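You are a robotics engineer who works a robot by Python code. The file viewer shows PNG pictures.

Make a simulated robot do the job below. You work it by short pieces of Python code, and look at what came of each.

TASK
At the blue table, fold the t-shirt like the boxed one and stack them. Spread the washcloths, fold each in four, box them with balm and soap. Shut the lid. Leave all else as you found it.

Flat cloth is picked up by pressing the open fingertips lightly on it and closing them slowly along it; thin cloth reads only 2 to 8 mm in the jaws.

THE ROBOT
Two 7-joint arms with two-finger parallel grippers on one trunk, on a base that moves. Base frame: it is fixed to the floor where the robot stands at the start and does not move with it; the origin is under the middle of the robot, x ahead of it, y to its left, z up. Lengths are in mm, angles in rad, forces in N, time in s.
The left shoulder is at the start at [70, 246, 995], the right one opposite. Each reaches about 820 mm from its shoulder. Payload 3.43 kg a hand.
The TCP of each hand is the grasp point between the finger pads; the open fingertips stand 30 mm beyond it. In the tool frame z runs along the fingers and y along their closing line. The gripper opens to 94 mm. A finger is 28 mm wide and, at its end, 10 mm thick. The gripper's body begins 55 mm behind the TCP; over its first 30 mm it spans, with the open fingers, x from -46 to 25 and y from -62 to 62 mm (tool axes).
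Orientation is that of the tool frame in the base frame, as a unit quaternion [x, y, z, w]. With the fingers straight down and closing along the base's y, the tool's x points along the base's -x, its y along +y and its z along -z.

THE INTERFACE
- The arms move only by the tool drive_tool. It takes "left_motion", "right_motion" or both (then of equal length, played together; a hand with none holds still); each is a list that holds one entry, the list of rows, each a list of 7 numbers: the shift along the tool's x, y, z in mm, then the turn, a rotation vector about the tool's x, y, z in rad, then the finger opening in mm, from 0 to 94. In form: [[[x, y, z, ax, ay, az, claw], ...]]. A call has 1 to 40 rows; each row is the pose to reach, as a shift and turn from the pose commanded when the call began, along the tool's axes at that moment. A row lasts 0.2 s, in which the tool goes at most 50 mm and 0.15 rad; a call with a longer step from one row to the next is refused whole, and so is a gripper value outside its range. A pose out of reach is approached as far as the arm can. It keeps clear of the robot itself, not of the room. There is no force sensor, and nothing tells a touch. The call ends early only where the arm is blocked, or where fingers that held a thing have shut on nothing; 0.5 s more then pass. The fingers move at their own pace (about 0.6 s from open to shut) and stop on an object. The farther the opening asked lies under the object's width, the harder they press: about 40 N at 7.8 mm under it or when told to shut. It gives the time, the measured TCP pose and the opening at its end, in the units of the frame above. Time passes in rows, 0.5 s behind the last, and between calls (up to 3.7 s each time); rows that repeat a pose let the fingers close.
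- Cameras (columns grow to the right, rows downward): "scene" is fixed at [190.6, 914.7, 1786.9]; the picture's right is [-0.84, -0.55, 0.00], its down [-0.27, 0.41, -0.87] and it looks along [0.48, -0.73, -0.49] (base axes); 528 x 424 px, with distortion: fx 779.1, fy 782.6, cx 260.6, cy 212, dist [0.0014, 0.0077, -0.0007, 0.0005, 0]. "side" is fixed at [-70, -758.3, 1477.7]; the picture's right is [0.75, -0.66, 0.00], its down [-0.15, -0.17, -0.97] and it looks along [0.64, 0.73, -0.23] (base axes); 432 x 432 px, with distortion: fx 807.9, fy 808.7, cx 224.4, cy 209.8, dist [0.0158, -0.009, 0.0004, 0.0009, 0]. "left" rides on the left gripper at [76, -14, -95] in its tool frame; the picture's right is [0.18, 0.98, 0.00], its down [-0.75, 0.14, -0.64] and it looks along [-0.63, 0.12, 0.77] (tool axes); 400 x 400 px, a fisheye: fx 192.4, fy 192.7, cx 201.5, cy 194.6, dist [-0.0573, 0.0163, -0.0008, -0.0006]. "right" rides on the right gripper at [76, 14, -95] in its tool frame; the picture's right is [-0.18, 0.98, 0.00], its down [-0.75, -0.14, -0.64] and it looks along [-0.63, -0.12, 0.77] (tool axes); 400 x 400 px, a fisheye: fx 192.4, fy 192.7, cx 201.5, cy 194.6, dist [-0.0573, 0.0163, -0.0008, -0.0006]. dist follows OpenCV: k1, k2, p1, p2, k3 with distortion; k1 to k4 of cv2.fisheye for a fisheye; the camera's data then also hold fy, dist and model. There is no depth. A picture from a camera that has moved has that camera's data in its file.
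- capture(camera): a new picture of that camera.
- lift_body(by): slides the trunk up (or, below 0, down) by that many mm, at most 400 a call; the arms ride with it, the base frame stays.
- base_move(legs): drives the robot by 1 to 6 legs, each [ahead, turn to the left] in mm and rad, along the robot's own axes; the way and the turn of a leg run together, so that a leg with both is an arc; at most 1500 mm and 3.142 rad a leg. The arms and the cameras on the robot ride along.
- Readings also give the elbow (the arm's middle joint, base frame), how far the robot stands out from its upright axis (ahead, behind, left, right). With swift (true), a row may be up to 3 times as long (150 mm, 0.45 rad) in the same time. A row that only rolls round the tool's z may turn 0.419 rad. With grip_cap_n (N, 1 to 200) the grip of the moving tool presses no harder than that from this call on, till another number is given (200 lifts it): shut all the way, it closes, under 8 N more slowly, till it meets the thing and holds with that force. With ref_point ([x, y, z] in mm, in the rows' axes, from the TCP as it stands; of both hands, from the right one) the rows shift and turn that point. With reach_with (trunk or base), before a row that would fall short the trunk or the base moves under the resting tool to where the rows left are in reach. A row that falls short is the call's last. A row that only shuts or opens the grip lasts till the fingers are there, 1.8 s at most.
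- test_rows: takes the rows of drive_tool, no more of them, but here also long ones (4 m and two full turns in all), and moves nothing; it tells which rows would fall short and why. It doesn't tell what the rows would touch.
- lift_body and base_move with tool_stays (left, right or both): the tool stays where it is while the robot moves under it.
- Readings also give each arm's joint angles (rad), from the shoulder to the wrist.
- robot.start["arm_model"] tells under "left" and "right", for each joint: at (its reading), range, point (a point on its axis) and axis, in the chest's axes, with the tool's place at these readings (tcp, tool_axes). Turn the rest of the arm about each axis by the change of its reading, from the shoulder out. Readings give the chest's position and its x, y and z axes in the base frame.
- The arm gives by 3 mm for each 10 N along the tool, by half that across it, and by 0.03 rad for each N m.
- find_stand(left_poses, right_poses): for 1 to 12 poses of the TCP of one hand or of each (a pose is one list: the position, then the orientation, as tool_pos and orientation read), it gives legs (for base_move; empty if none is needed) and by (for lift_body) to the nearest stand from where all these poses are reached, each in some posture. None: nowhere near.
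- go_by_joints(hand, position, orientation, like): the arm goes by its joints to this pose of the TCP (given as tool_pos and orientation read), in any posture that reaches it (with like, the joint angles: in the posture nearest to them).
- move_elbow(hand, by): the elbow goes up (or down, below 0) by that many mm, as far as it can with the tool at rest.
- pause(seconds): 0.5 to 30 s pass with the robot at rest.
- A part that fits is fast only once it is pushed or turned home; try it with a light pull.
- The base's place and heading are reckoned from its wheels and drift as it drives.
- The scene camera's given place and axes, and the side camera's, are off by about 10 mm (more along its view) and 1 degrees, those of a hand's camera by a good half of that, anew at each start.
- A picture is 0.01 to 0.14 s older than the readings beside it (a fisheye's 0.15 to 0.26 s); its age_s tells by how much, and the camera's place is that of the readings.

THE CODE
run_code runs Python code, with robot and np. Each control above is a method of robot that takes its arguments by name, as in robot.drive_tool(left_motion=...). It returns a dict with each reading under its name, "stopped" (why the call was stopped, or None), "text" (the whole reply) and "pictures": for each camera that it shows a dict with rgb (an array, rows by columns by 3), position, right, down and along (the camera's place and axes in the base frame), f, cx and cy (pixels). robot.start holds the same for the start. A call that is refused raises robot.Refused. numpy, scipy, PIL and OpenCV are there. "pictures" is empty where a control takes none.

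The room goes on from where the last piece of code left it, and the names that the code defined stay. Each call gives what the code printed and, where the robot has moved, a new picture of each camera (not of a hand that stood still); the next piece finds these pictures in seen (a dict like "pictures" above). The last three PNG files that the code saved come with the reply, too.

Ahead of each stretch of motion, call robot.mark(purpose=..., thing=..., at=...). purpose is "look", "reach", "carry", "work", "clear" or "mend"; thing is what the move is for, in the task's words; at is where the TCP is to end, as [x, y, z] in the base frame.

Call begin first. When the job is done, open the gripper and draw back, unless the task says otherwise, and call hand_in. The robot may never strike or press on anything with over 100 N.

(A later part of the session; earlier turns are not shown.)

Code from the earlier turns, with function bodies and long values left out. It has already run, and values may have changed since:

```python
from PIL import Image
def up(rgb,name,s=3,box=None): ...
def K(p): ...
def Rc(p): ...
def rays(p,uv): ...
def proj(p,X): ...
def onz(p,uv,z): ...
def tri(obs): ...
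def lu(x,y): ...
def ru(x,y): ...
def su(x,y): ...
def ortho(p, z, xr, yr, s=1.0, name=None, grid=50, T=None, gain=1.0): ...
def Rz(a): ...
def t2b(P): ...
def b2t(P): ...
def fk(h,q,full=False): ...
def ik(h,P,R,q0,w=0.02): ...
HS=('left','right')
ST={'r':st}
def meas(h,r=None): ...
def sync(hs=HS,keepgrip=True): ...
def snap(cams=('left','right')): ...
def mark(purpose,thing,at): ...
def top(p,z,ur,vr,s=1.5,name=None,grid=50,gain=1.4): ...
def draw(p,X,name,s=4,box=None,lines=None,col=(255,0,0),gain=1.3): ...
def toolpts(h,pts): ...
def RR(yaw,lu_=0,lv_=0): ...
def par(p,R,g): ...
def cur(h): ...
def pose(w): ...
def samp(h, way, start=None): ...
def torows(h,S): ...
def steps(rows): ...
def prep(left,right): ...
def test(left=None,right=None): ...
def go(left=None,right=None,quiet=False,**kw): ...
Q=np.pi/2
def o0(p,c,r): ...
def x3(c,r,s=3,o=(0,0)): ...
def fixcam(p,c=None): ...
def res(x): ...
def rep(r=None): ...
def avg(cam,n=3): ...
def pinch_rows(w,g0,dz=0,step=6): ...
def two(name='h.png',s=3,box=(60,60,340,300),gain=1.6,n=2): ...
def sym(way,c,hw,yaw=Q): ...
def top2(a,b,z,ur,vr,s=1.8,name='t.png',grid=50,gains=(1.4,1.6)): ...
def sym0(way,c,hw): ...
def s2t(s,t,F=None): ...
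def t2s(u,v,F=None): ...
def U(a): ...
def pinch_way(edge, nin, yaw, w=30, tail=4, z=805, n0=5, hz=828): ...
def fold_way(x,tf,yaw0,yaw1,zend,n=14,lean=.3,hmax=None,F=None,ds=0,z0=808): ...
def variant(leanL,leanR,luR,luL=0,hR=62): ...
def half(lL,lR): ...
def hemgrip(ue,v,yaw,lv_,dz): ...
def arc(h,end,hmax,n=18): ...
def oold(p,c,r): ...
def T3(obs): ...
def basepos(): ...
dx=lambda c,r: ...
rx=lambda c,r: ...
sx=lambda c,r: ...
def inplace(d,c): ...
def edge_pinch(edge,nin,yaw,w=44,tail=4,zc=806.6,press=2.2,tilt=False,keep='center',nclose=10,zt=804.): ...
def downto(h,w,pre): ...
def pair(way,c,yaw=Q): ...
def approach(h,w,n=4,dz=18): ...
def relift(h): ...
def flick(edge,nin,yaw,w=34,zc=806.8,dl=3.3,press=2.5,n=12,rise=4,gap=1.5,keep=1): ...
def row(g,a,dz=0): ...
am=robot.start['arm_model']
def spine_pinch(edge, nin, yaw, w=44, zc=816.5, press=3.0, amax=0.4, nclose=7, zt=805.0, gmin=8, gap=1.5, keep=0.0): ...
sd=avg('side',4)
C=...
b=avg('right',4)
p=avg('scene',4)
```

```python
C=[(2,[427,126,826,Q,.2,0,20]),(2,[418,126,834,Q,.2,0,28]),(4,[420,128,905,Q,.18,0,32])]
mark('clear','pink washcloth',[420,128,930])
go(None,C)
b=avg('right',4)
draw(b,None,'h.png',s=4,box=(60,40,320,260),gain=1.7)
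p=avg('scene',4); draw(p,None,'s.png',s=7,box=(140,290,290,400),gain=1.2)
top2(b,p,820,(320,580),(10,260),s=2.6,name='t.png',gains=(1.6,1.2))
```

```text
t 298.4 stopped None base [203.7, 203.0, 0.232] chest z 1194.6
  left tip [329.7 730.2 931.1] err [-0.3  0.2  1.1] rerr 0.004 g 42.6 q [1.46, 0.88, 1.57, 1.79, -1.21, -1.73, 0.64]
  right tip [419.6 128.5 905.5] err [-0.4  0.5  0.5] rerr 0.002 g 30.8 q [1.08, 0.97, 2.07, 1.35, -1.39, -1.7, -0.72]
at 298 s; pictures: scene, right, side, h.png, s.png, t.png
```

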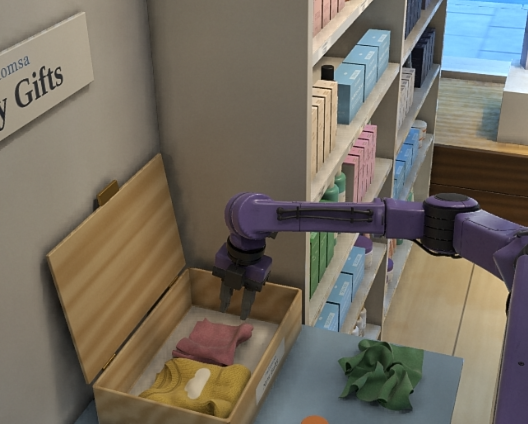

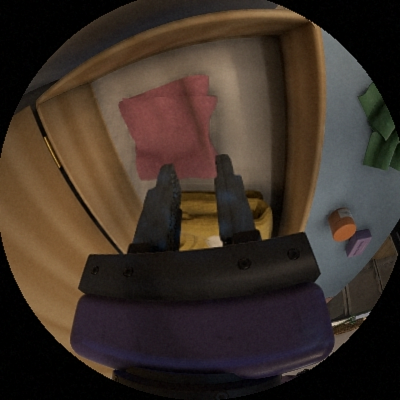

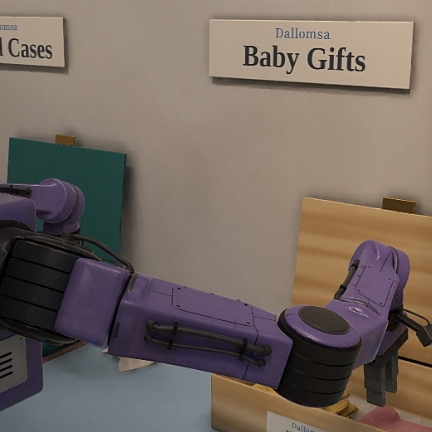

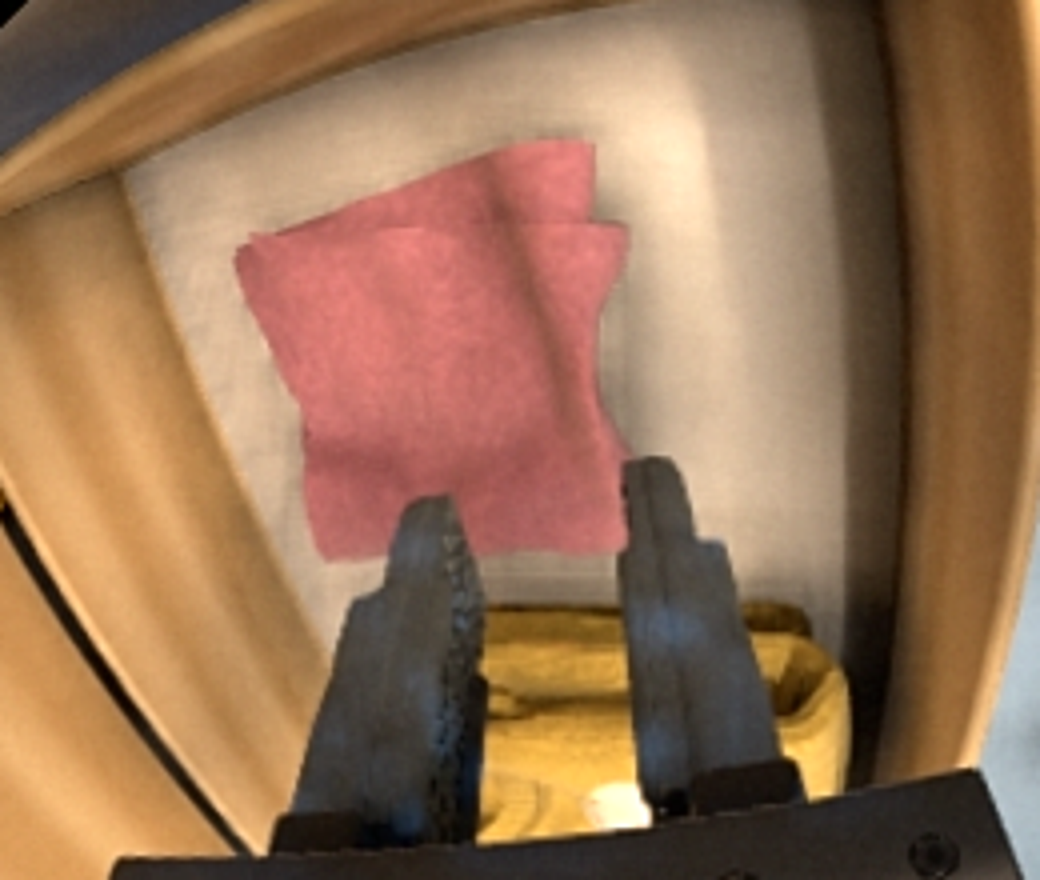

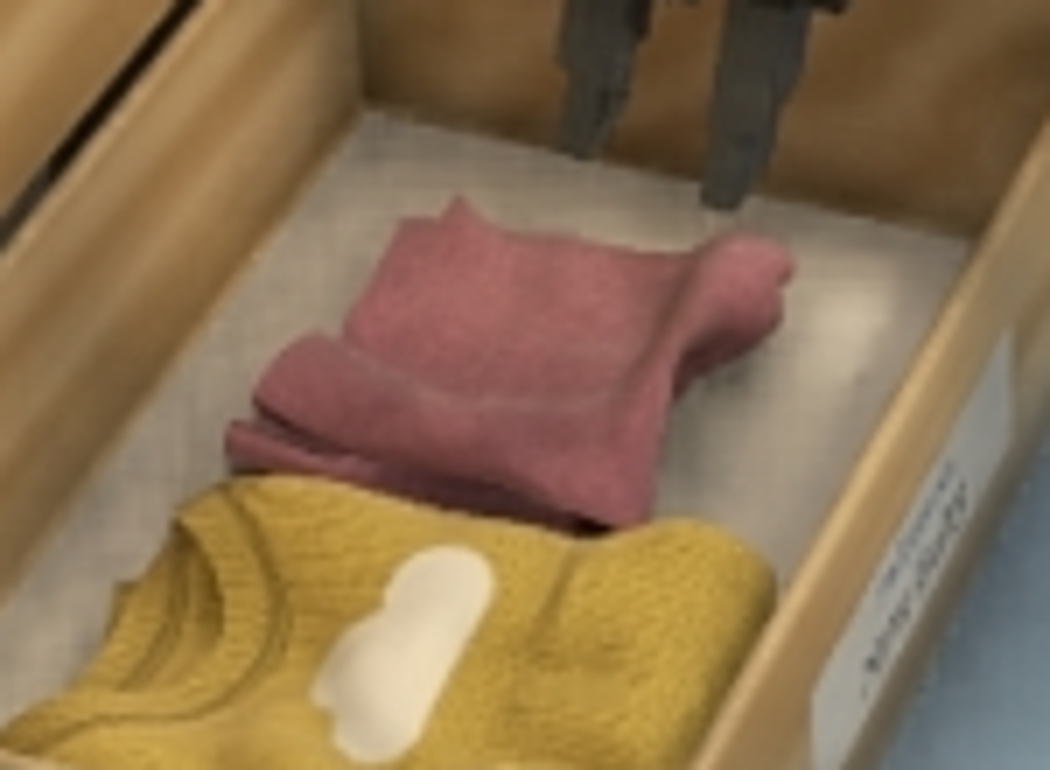

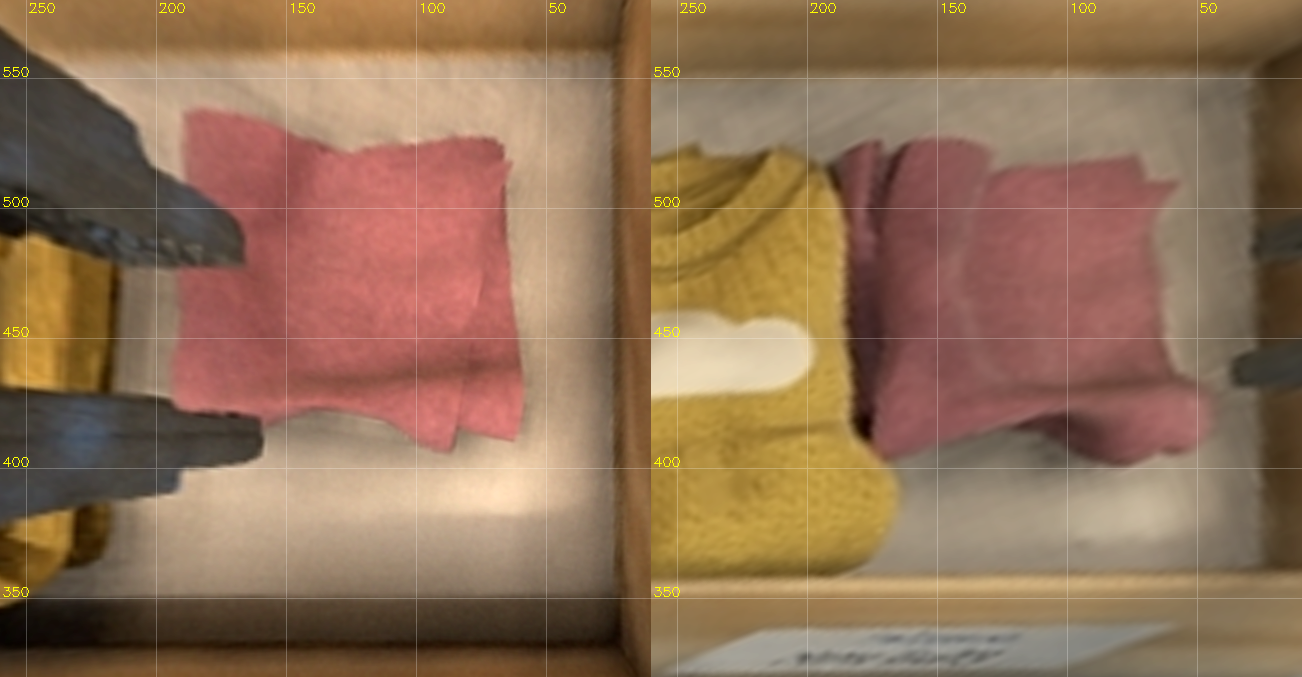

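```python
a=avg('left',5); sd=avg('side',5)
draw(a,None,'l.png',s=8,box=(165,140,305,240),gain=1.6)
Image.fromarray(top(a,806,(340,620),(600,830),3,None,50,1.4)).save('t.png')
draw(sd,None,'d.png',s=10,box=(90,315,200,385),gain=1.5)
```

```text
at 298 s; pictures: l.png, t.png, d.png
```

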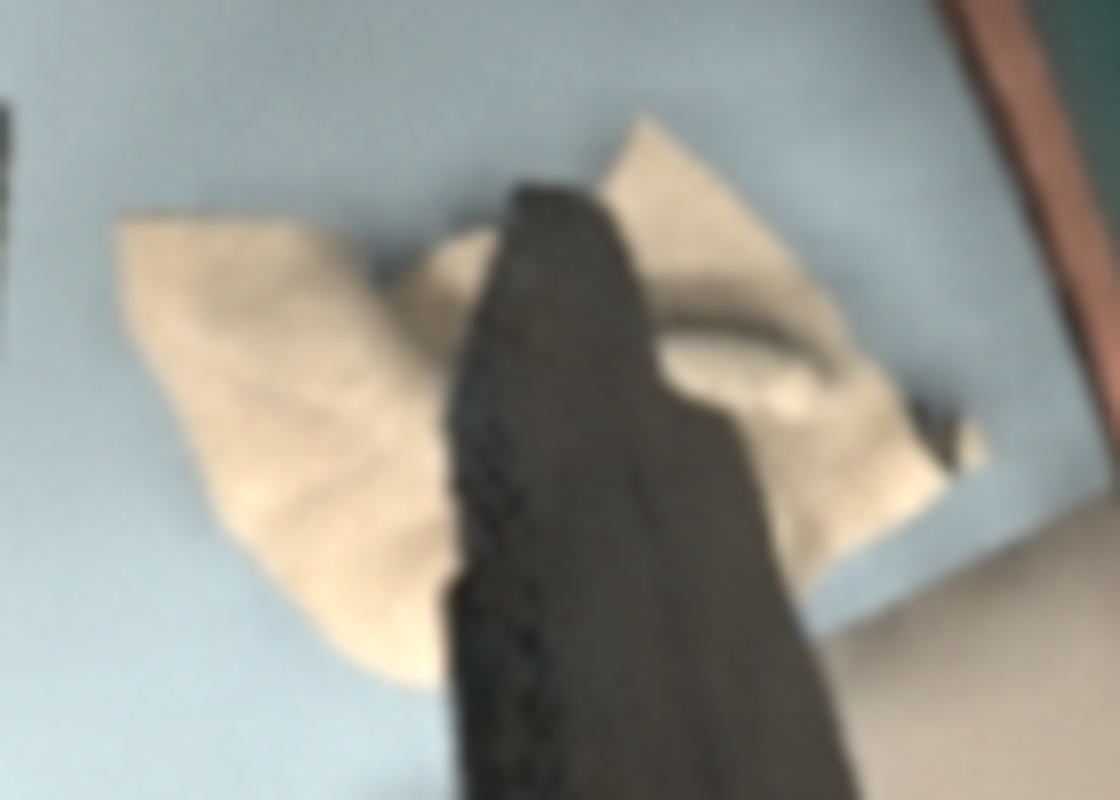

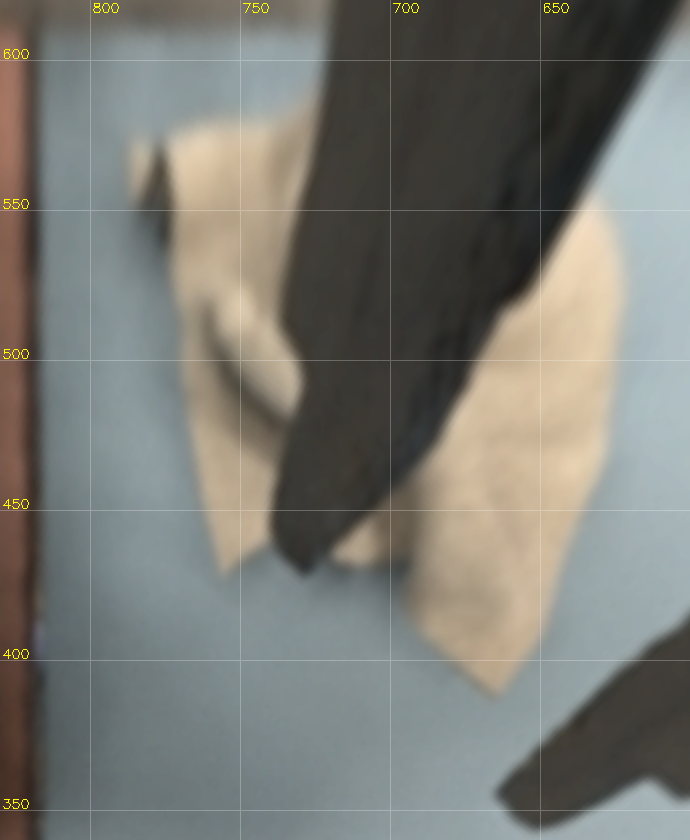

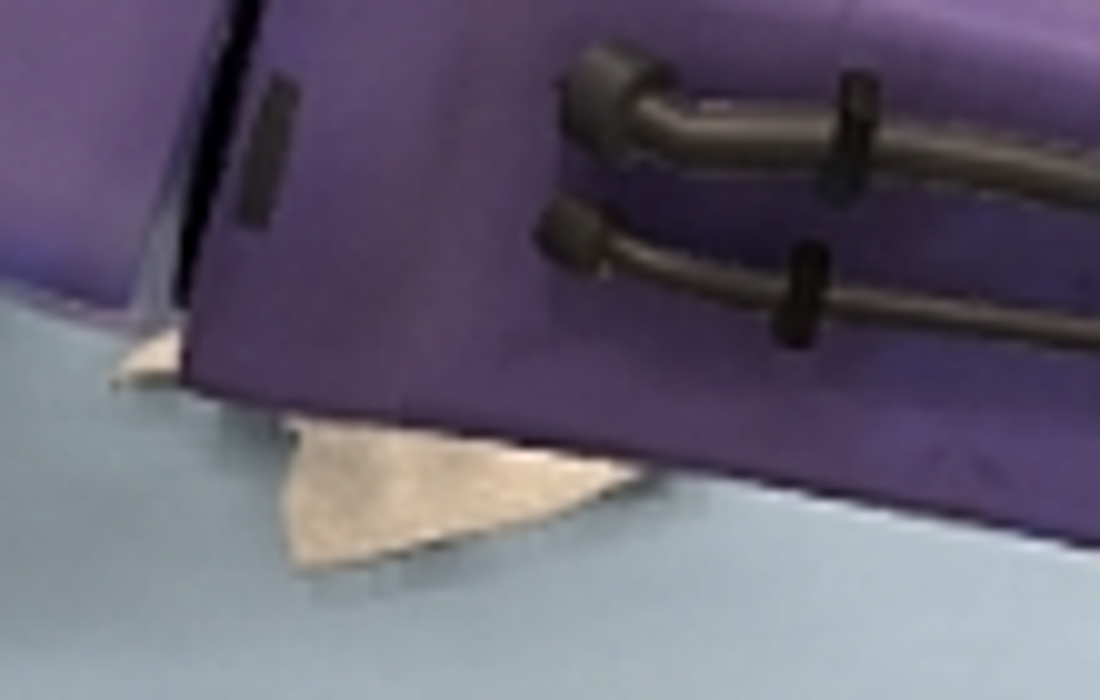

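```python
for h in HS: print(h,np.round(am[h]['range'],2).tolist())
def pinch2(edge,nin,yaw,w=44,zc=806.,zt=803.6,press=3.,amax=.22,nclose=9,keep=1.,gap=1.5,gmin=6,side=0.):
    edge=np.array(edge,float); nin=np.array(nin,float); nin/=np.linalg.norm(nin); rows=[]; lat=np.array([-nin[1],nin[0]])
    for k in range(0,nclose+3):
        f=min(k/nclose,1); g=w*(1-f); gg=max(g,gmin)
        a=min(np.arcsin(min((zc-zt)/(gg+6),.9)),amax)
        c=edge+nin*(-gap+w/2+keep*(w-gg)/2)
        z=zc-np.sin(a)*gg/2-press+.02*k
        rows.append([*c,z,yaw,*(a*nin+side*lat),g])
    return np.array(rows)
an=-.12
PA=pinch2((387,669),U(an),Q+an,w=44,press=3.5,keep=.5)
print(np.round(PA[[0,4,-1]],2))
hA=PA[0].copy(); hA[2]=850
R=[(5,[390,200,975,Q,.15,0,36]),(10,[385,520,965,Q-.05,.12,0.05,44]),(7,hA)]
L=[(8,[220,765,950,-1.3,0.1,0,44]),(6,[170,770,950,-1.5,0.12,0,44])]
SR=np.vstack([samp('right',R),samp('right',[(4,PA[0])],hA),PA])
test(L,SR)
```

```text
left [[-1.15, 2.97], [-0.4, 2.57], [-2.57, 2.57], [0.03, 2.51], [-2.86, 2.86], [-2.86, 2.86], [-3.0, 3.0]]
right [[-1.15, 2.97], [-0.4, 2.57], [-2.57, 2.57], [0.03, 2.51], [-2.86, 2.86], [-2.86, 2.86], [-3.0, 3.0]]
[[407.4 666.5 801.4   1.4   0.1  -0.   44. ]
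 [412.2 666.  801.6   1.4   0.1  -0.   24.4]
 [416.8 665.4 802.1   1.4   0.2  -0.    0. ]]
left 38 rows, max step 19.8 mm 0.084 rad
right 38 rows, max step 36.9 mm 0.049 rad
right hand would fall short: row 20, 21, 22, 23, 24, 25, 26, 27, 28, 29, 30, 31, 32, 33, 34, 35, 36, 37, 38 (row 20: the arm would meet the robot's body; short by 24.0 mm and 0.017 rad; no clear posture reaches the last pose from here; it does with the base 200.0 mm ahead and 0.0 to the left; with reach_with the robot looks for a place from which the rows are in reach)
at 298 s; pictures: scene, side
```

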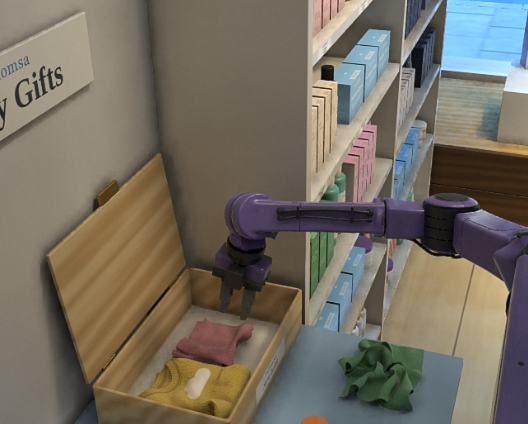

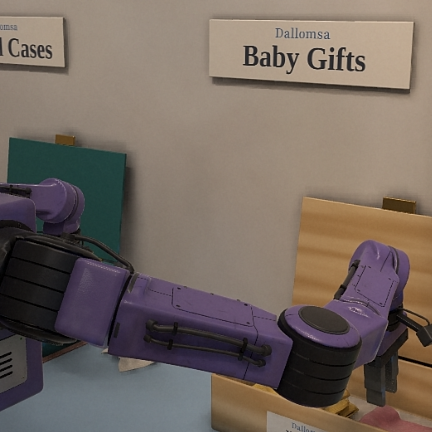

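```python
print(T3([(a,(165+645/8-.5,140+113/8-.5)),(sd,(90+112/10-.5,315+383/10-.5))]), T3([(a,(165+118/8-.5,140+216/8-.5)),(sd,(90+298/10-.5,315+572/10-.5))]))
yb=-.42; cB=np.array([428,756])+21*U(yb)
L=[(7,[420,745,880,-.5,0.03,0,40]),(5,[*cB,835,yb,0,0,40])]
R=[(4,[395,170,965,Q,.15,0,36]),(8,[250,400,950,Q,.1,0.0,44])]
test(L,R)
mark('reach','cream washcloth',[*cB,830])
go(L,R)
print(b2t(np.array(ST['r']['left_elbow'])))
a,b=two('h.png',s=2,box=(0,0,400,400),n=3,gain=1.6)
top2(a,b,806,(340,620),(600,830),s=2.6,name='t.png')
```

```text
(array([431.6, 755.6, 805.8]), [2.6, 2.6]) (array([390. , 663.2, 805. ]), [2.0, 2.0])
left 12 rows, max step 20.2 mm 0.060 rad
right 12 rows, max step 47.0 mm 0.010 rad
every row is in reach
t 301.3 stopped None base [203.7, 203.0, 0.232] chest z 1194.7
  left tip [446.9 747.7 835.8] err [-0.3  0.1  0.8] rerr 0.006 g 39.6 q [1.33, 0.43, 1.56, 0.88, -1.2, -1.61, 0.51]
  right tip [249.6 401.1 951.7] err [-0.4  1.1  1.7] rerr 0.004 g 42.8 q [1.26, 0.78, 1.81, 2.07, -1.17, -2.04, 0.37]
[ 140.6  861.1 1129. ]
at 301 s; pictures: scene, right, left, side, h.png, t.png
```

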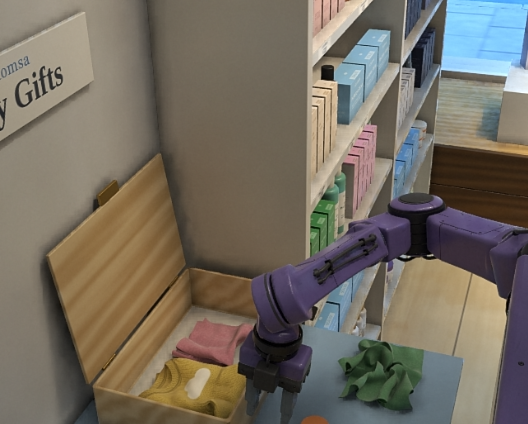

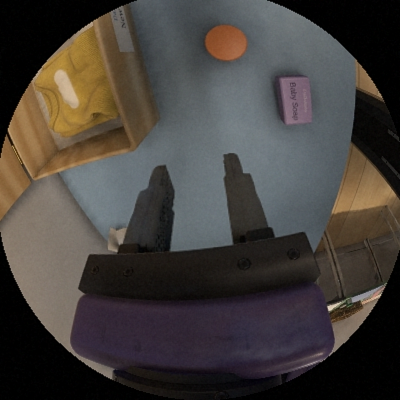

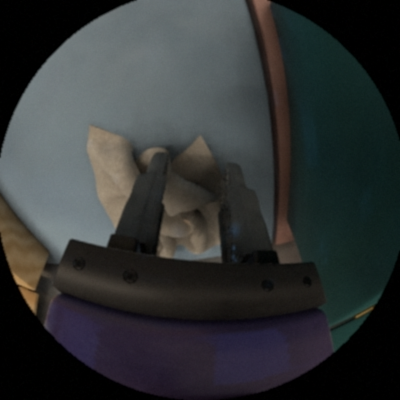

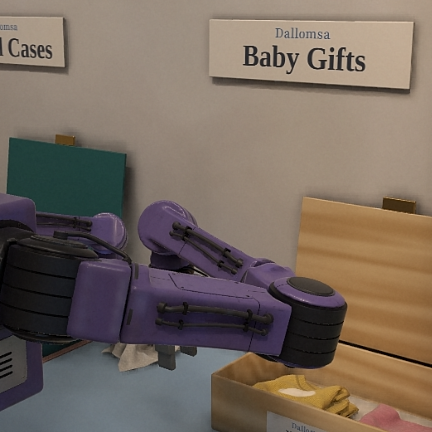

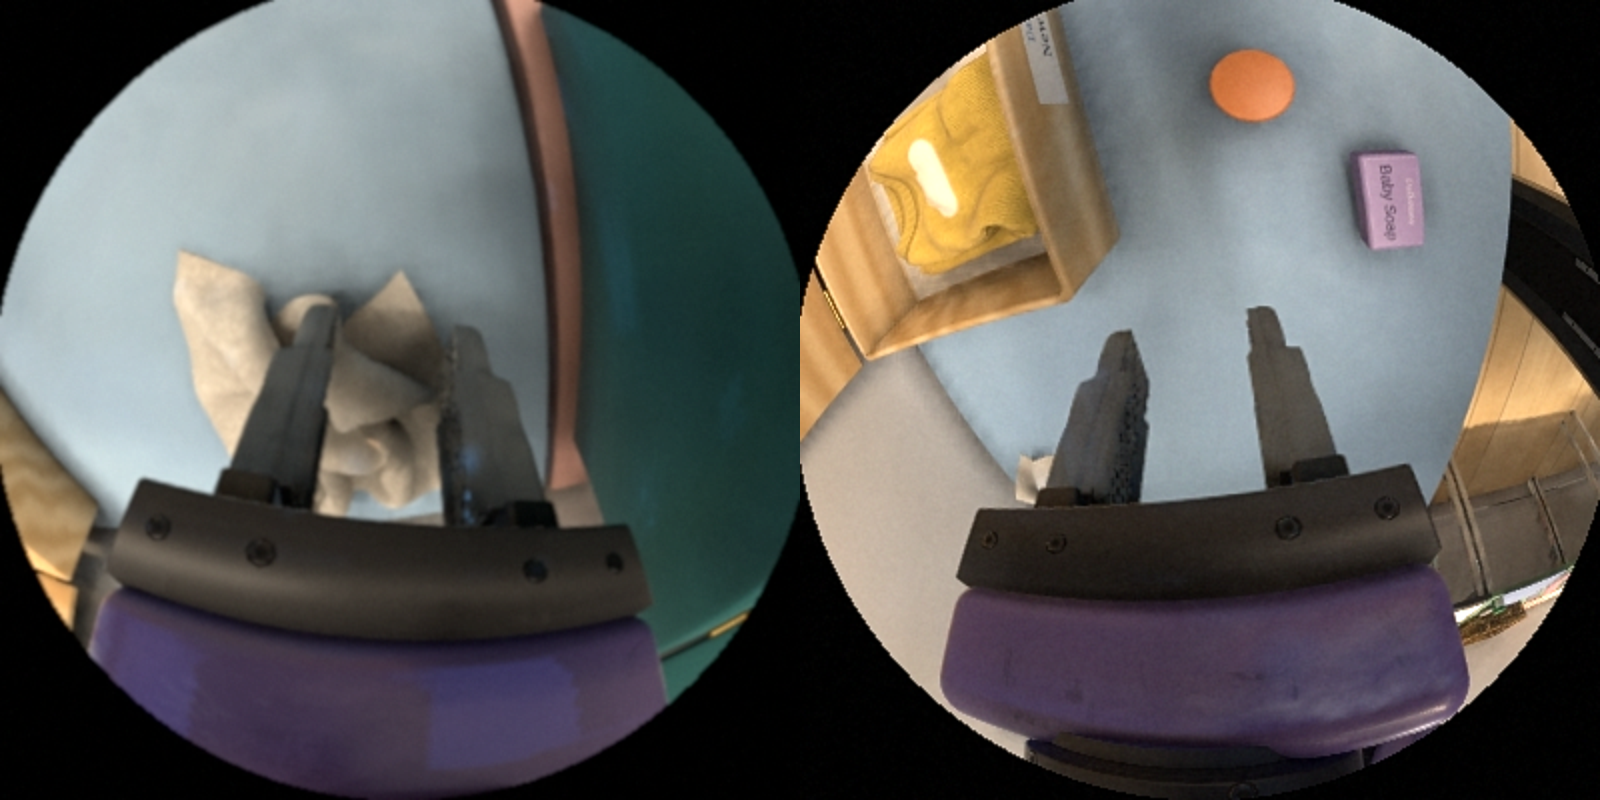

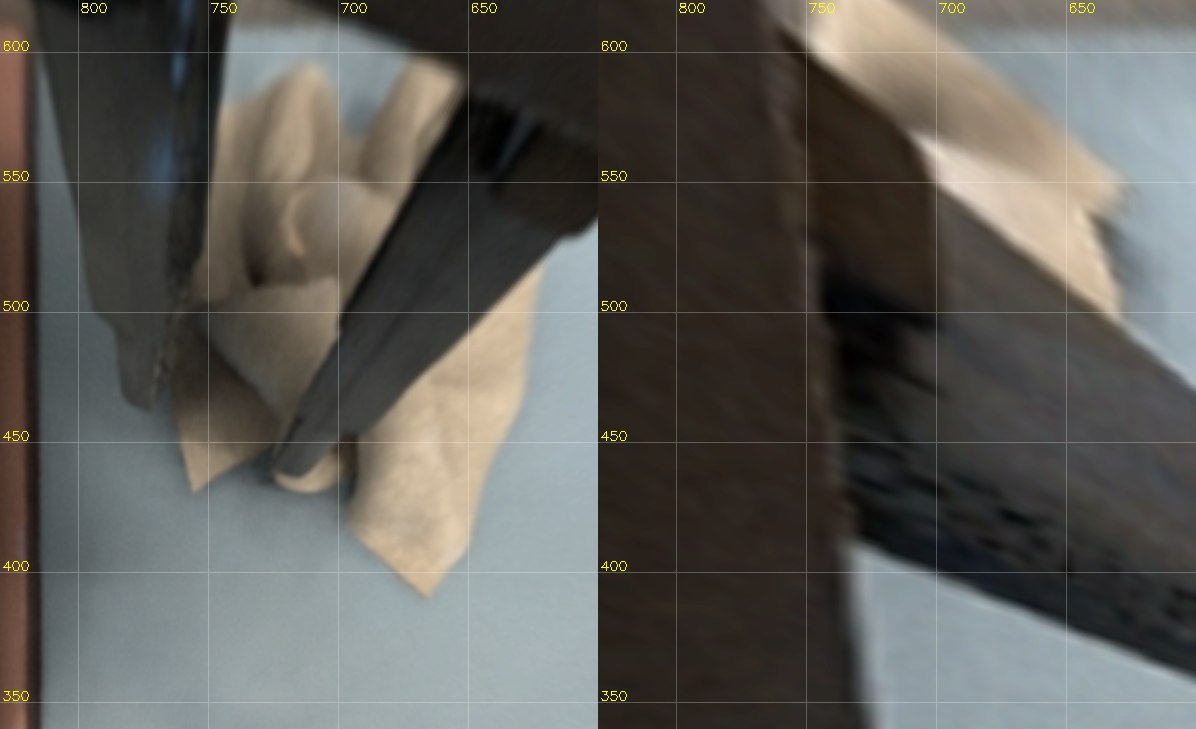

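```python
a2=avg('left',8)
draw(a2,None,'l.png',s=9,box=(130,115,250,225),gain=1.9)
print(T3([(a,(165+645/8-.5,140+113/8-.5)),(a2,(200.5,135.0))]))
```

```text
(array([373.3, 768.8, 951. ]), [0.0, 0.0])
at 301 s; pictures: l.png
```

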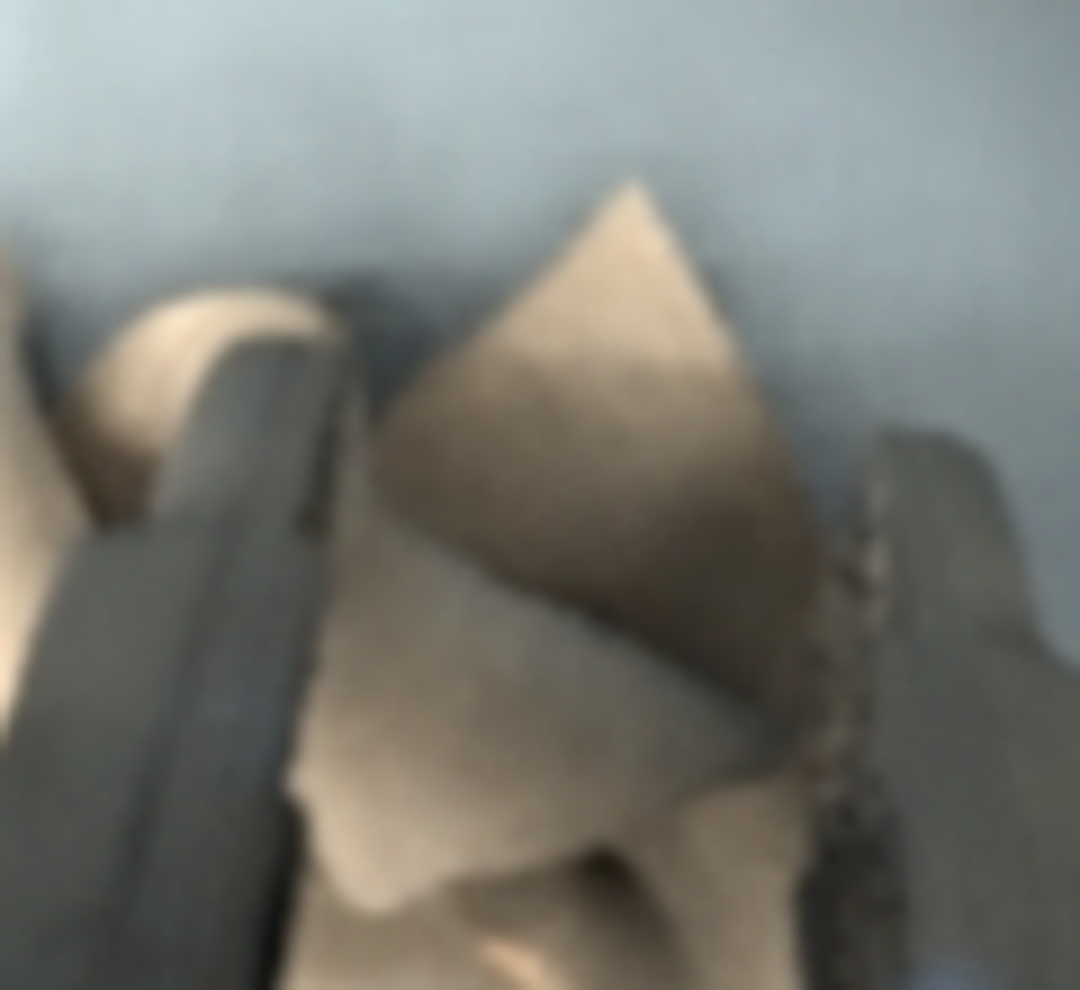

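```python
yb=-.36
PB=pinch2((451.5,762.5),U(yb-Q),yb,w=33,press=2.6,keep=.5,nclose=8)
print(np.round(PB[[0,4,-1]],2))
w=PB[0].copy(); w[2]+=12
S=np.vstack([samp('left',[(2,w),(3,PB[0])]),PB])
go(S,None)
a=avg('left',3); draw(a,None,'l.png',s=5,box=(100,100,300,260),gain=1.9)
```

```text
[[446.2 748.5 802.4  -0.4  -0.   -0.1  33. ]
 [444.8 744.6 802.6  -0.4  -0.   -0.1  16.5]
 [443.8 742.1 803.   -0.4  -0.1  -0.2   0. ]]
t 309.7 stopped None base [203.7, 203.0, 0.232] chest z 1194.7
  left tip [444.2 742.7 807.8] err [0.2 0.5 4.8] rerr 0.007 g 4.3 q [1.26, 0.36, 1.62, 0.65, -1.03, -1.58, 0.34]
  right tip [249.  400.9 952. ] err [-0.9  0.8  2. ] rerr 0.006 g 42.8 q [1.26, 0.78, 1.81, 2.07, -1.17, -2.04, 0.37]
at 310 s; pictures: scene, left, side, l.png
```

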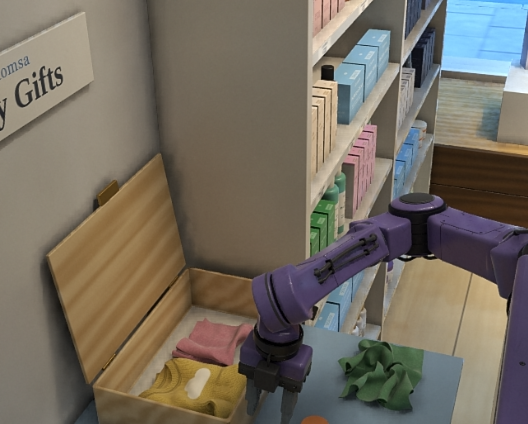

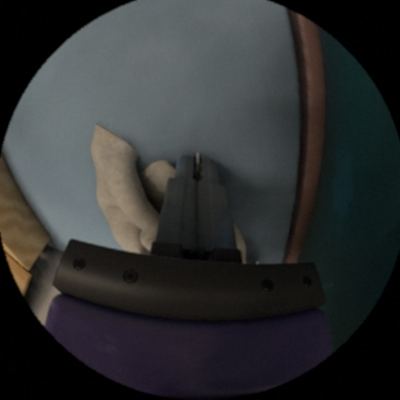

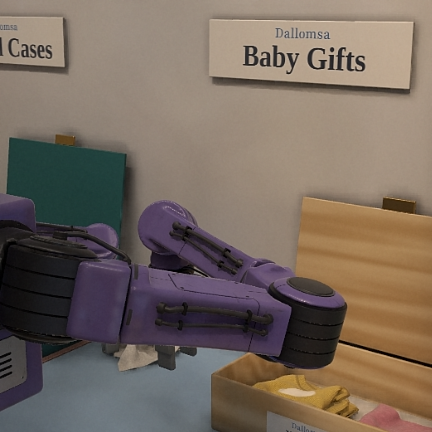

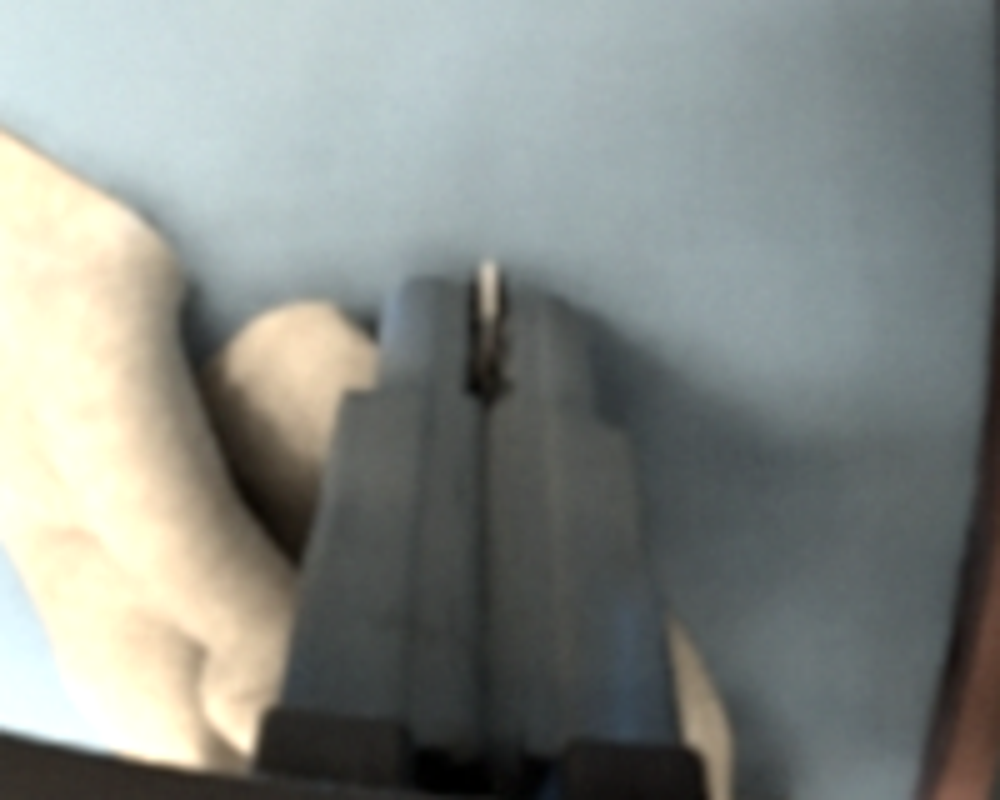

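```python
L=[(2,[438,743,820,-.36,0,-.15,0]),(6,[330,728,826,-.55,0.0,-.15,0]),(7,[195,712,826,-.8,0.05,-.2,0])]
R=[(15,[235,500,900,Q,.05,0.0,44])]
test(L,R)
mark('work','cream washcloth',[195,712,850])
go(L,R)
a,b=two('h.png',s=2,box=(0,0,400,400),n=3,gain=1.6)
top2(a,b,806,(150,480),(520,800),s=2.4,name='t.png')
```

```text
left 15 rows, max step 26.0 mm 0.050 rad
right 15 rows, max step 11.2 mm 0.005 rad
every row is in reach
t 313.4 stopped None base [203.7, 203.0, 0.232] chest z 1194.6
  left tip [194.8 712.6 827.2] err [-0.2  0.6  1.2] rerr 0.002 g 3.4 q [1.16, 1.16, 1.5, 2.17, -1.53, -1.31, 0.59]
  right tip [234.7 501.2 901.9] err [-0.3  1.1  1.9] rerr 0.003 g 42.8 q [1.21, 0.45, 1.71, 1.87, -1.27, -2.0, 0.49]
at 313 s; pictures: scene, right, left, side, h.png, t.png
```

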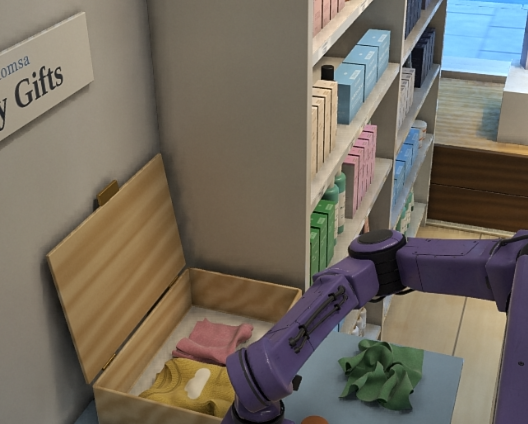

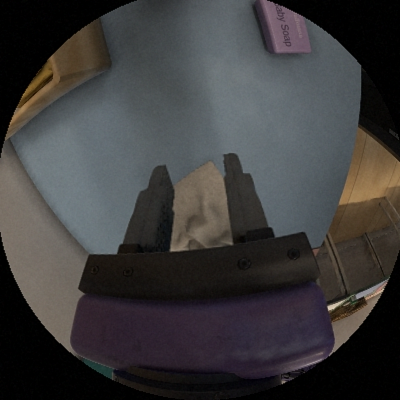

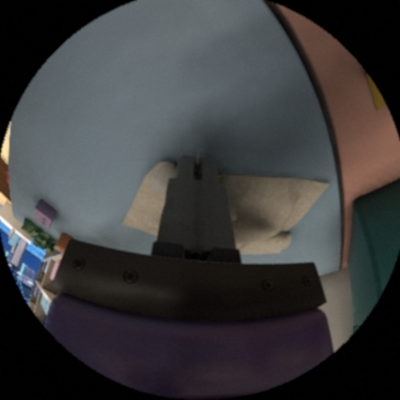

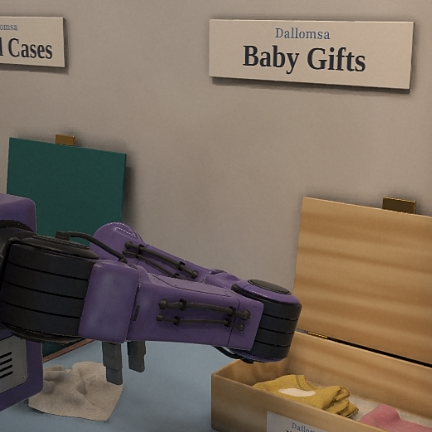

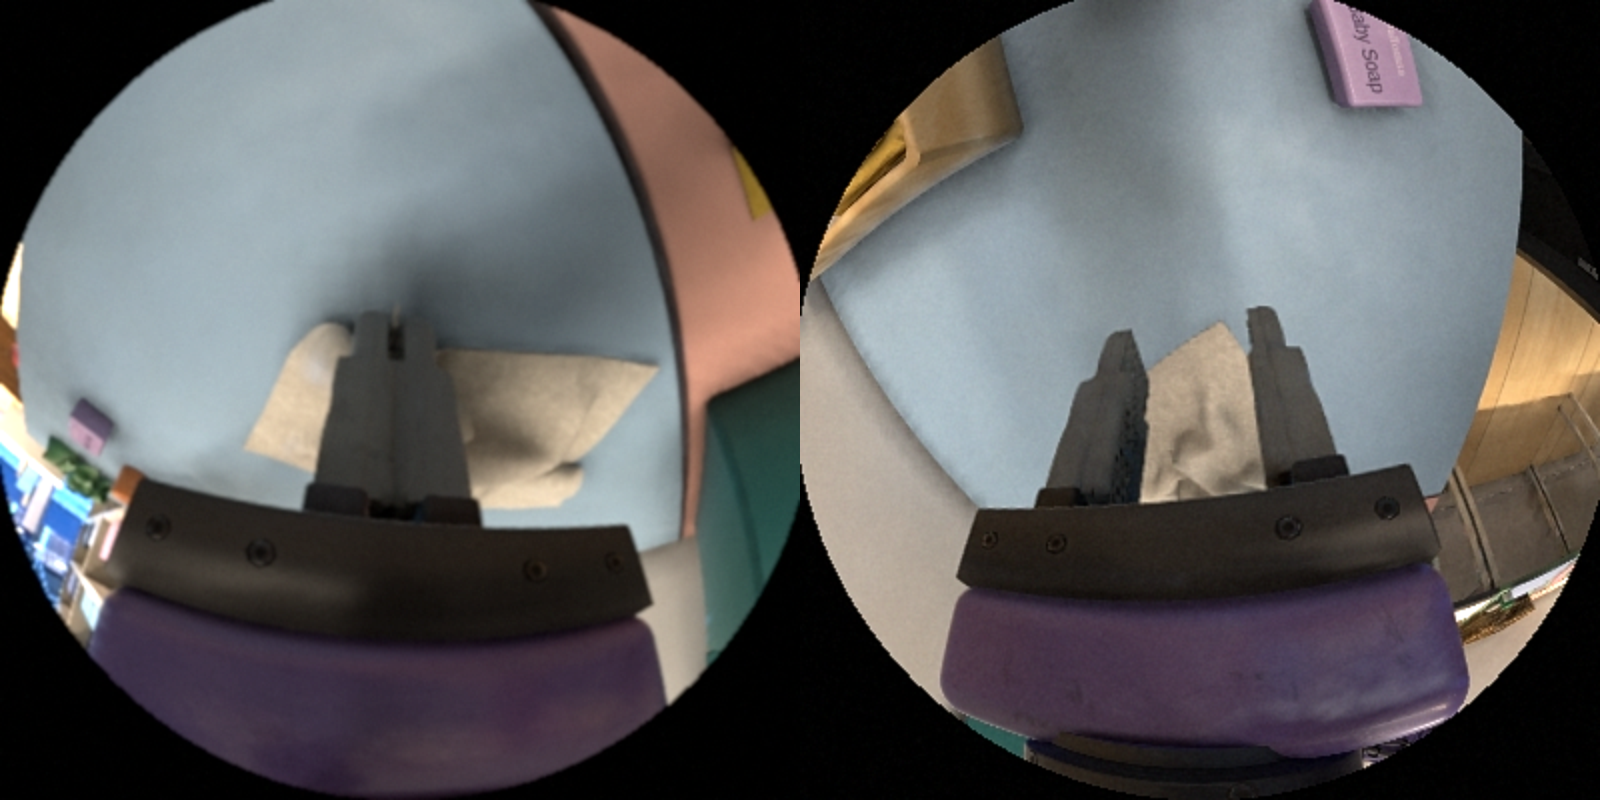

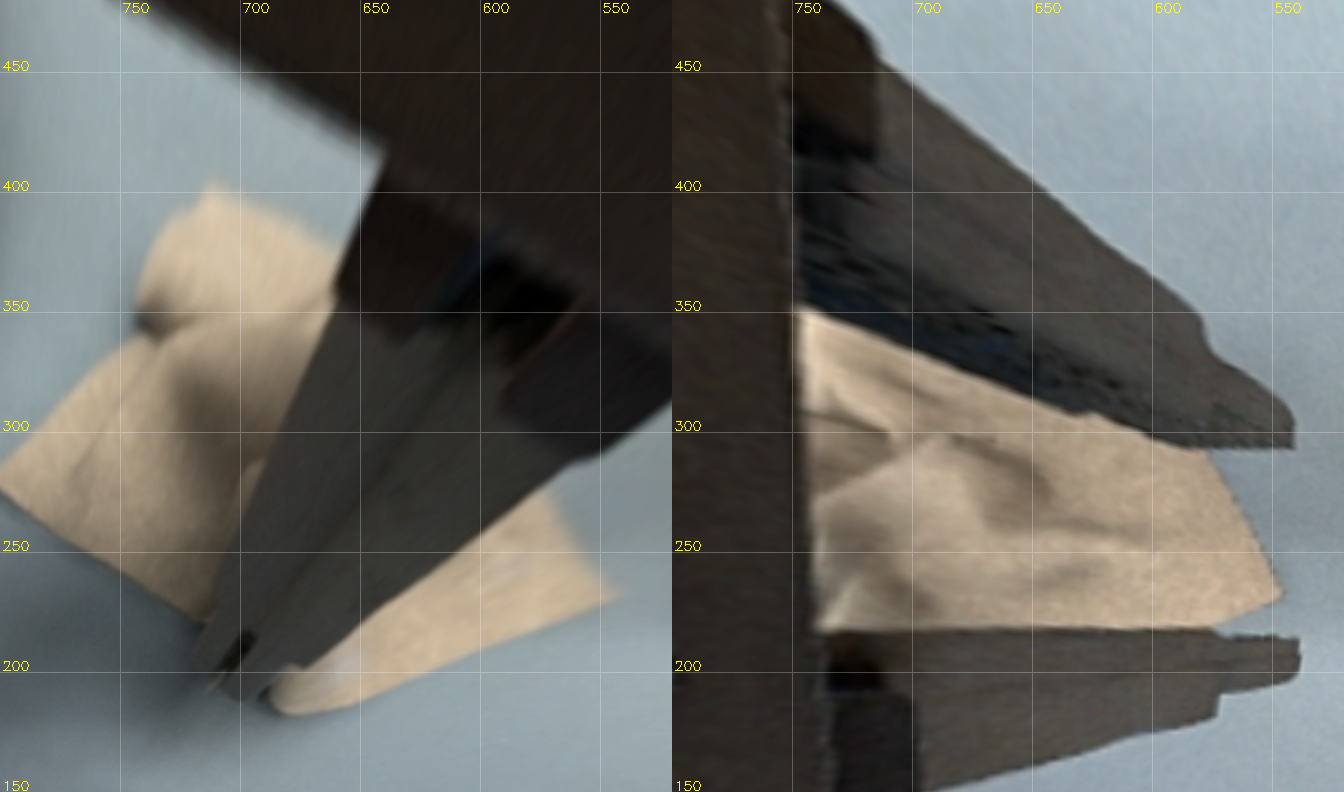

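```python
a2=avg('left',6); sd=avg('side',6)
draw(a2,None,'l.png',s=6,box=(110,140,340,270),gain=1.7)
draw(sd,None,'d.png',s=11,box=(15,345,140,432),gain=1.7)
```

```text
at 313 s; pictures: l.png, d.png
```

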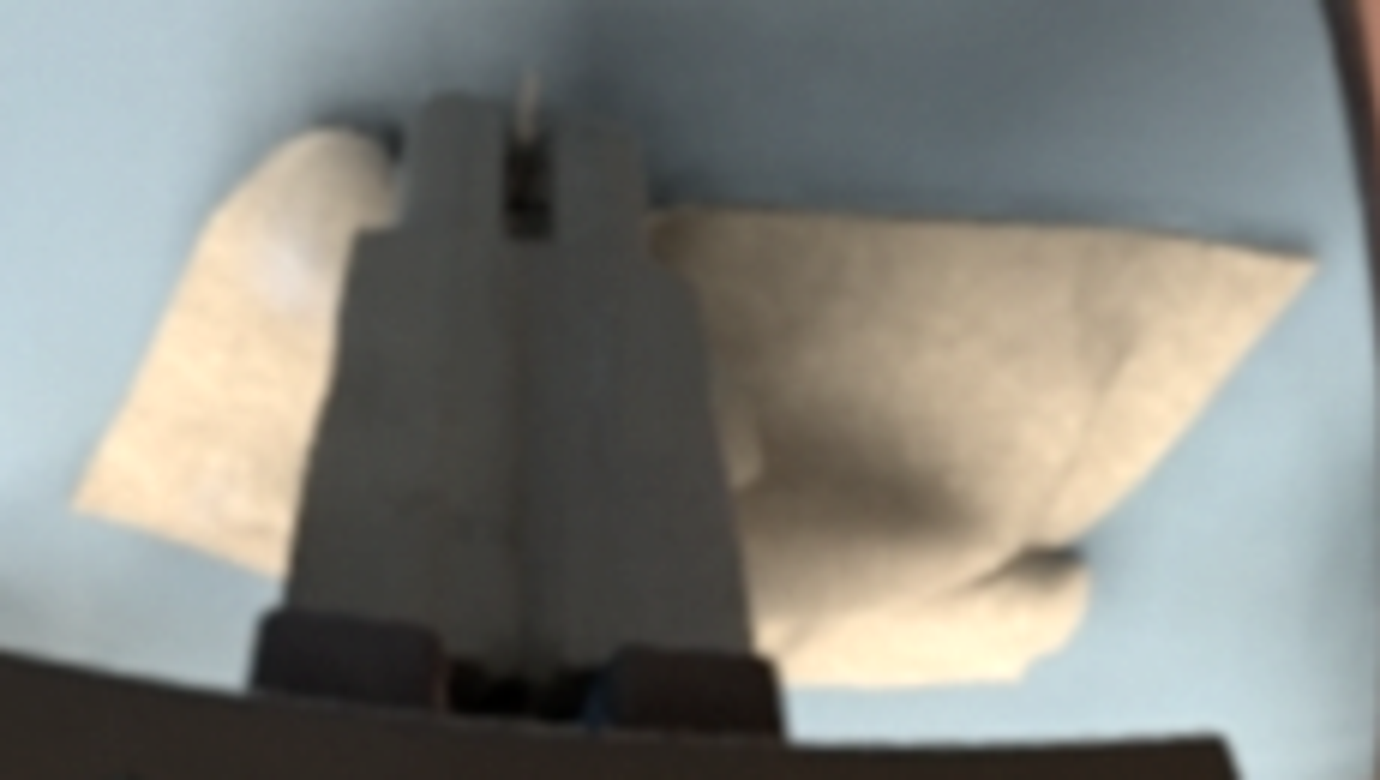

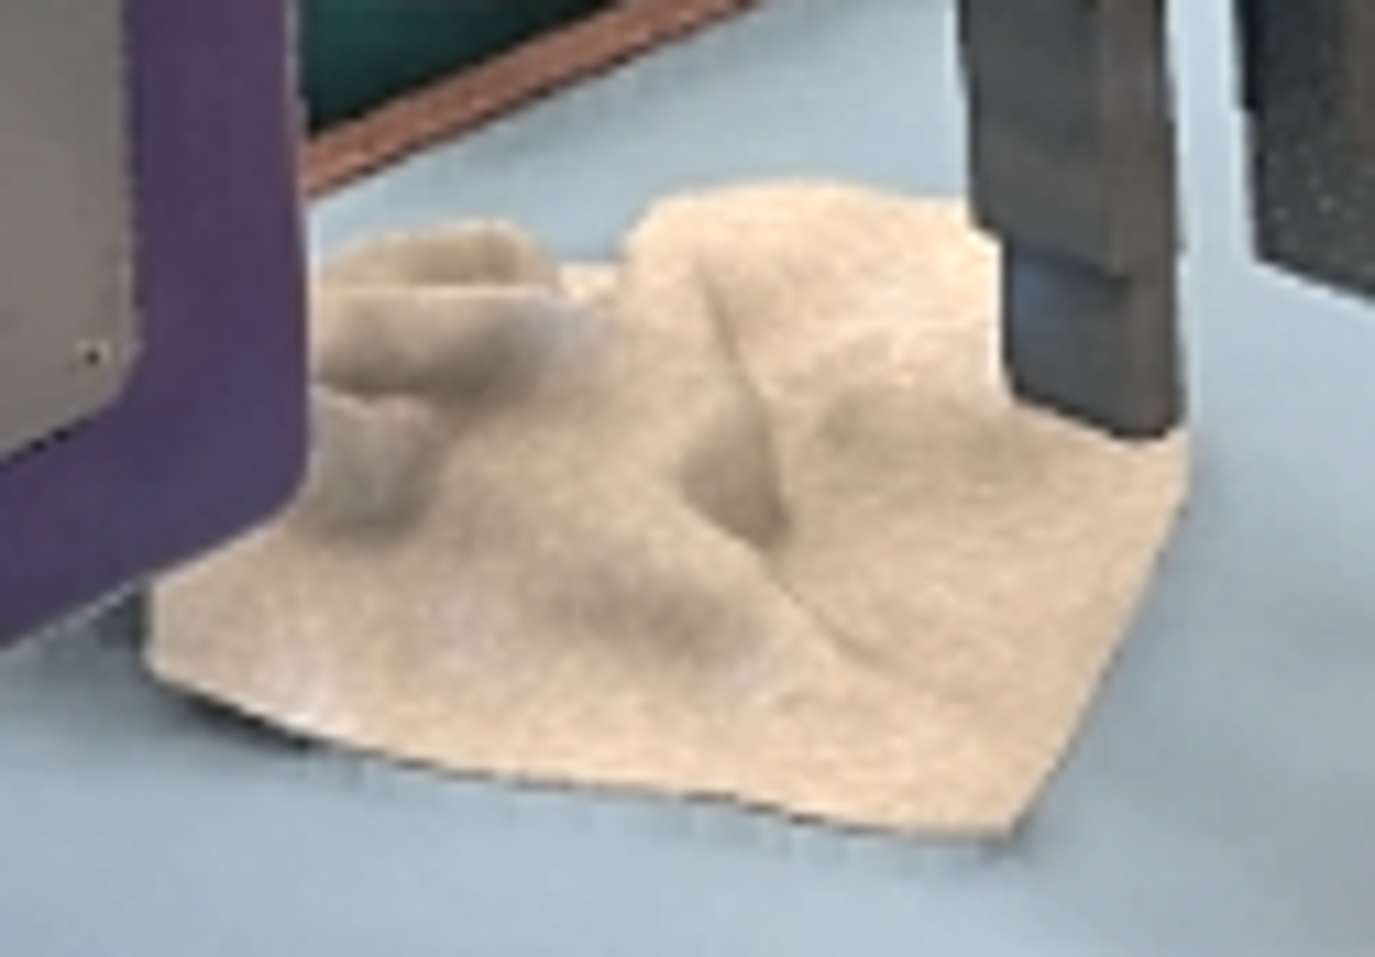

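```python
ya=1.10; A_=np.array([232.5,545.5])
PA=pinch2(A_+22.5*U(np.radians(29)),U(ya+Q),ya,w=34,press=3.6,keep=.5,nclose=8)
print(np.round(PA[[0,4,-1]],2))
w=PA[0].copy(); w[2]+=16
S=np.vstack([samp('right',[(7,w),(3,PA[0])]),PA])
test(None,S)
mark('reach','cream washcloth',[*PA[-1,:2],830])
go(None,S)
b=avg('right',3); draw(b,None,'r.png',s=5,box=(100,100,300,260),gain=1.9)
```

```text
[[238.4 563.4 801.4   1.1  -0.1   0.   34. ]
 [234.6 565.4 801.6   1.1  -0.1   0.1  17. ]
 [232.1 566.6 802.    1.1  -0.2   0.1   0. ]]
right 21 rows, max step 20.8 mm 0.103 rad
every row is in reach
t 317.7 stopped None base [203.7, 203.0, 0.232] chest z 1195.4
  left tip [194.2 712.5 827.4] err [-0.8  0.4  1.4] rerr 0.002 g 3.4 q [1.16, 1.16, 1.5, 2.17, -1.54, -1.31, 0.59]
  right tip [231.9 568.4 807.2] err [-0.2  1.6  5.2] rerr 0.007 g 0.0 q [1.04, 0.21, 1.7, 1.44, -1.33, -1.78, 0.67]
at 318 s; pictures: scene, right, side, r.png
```

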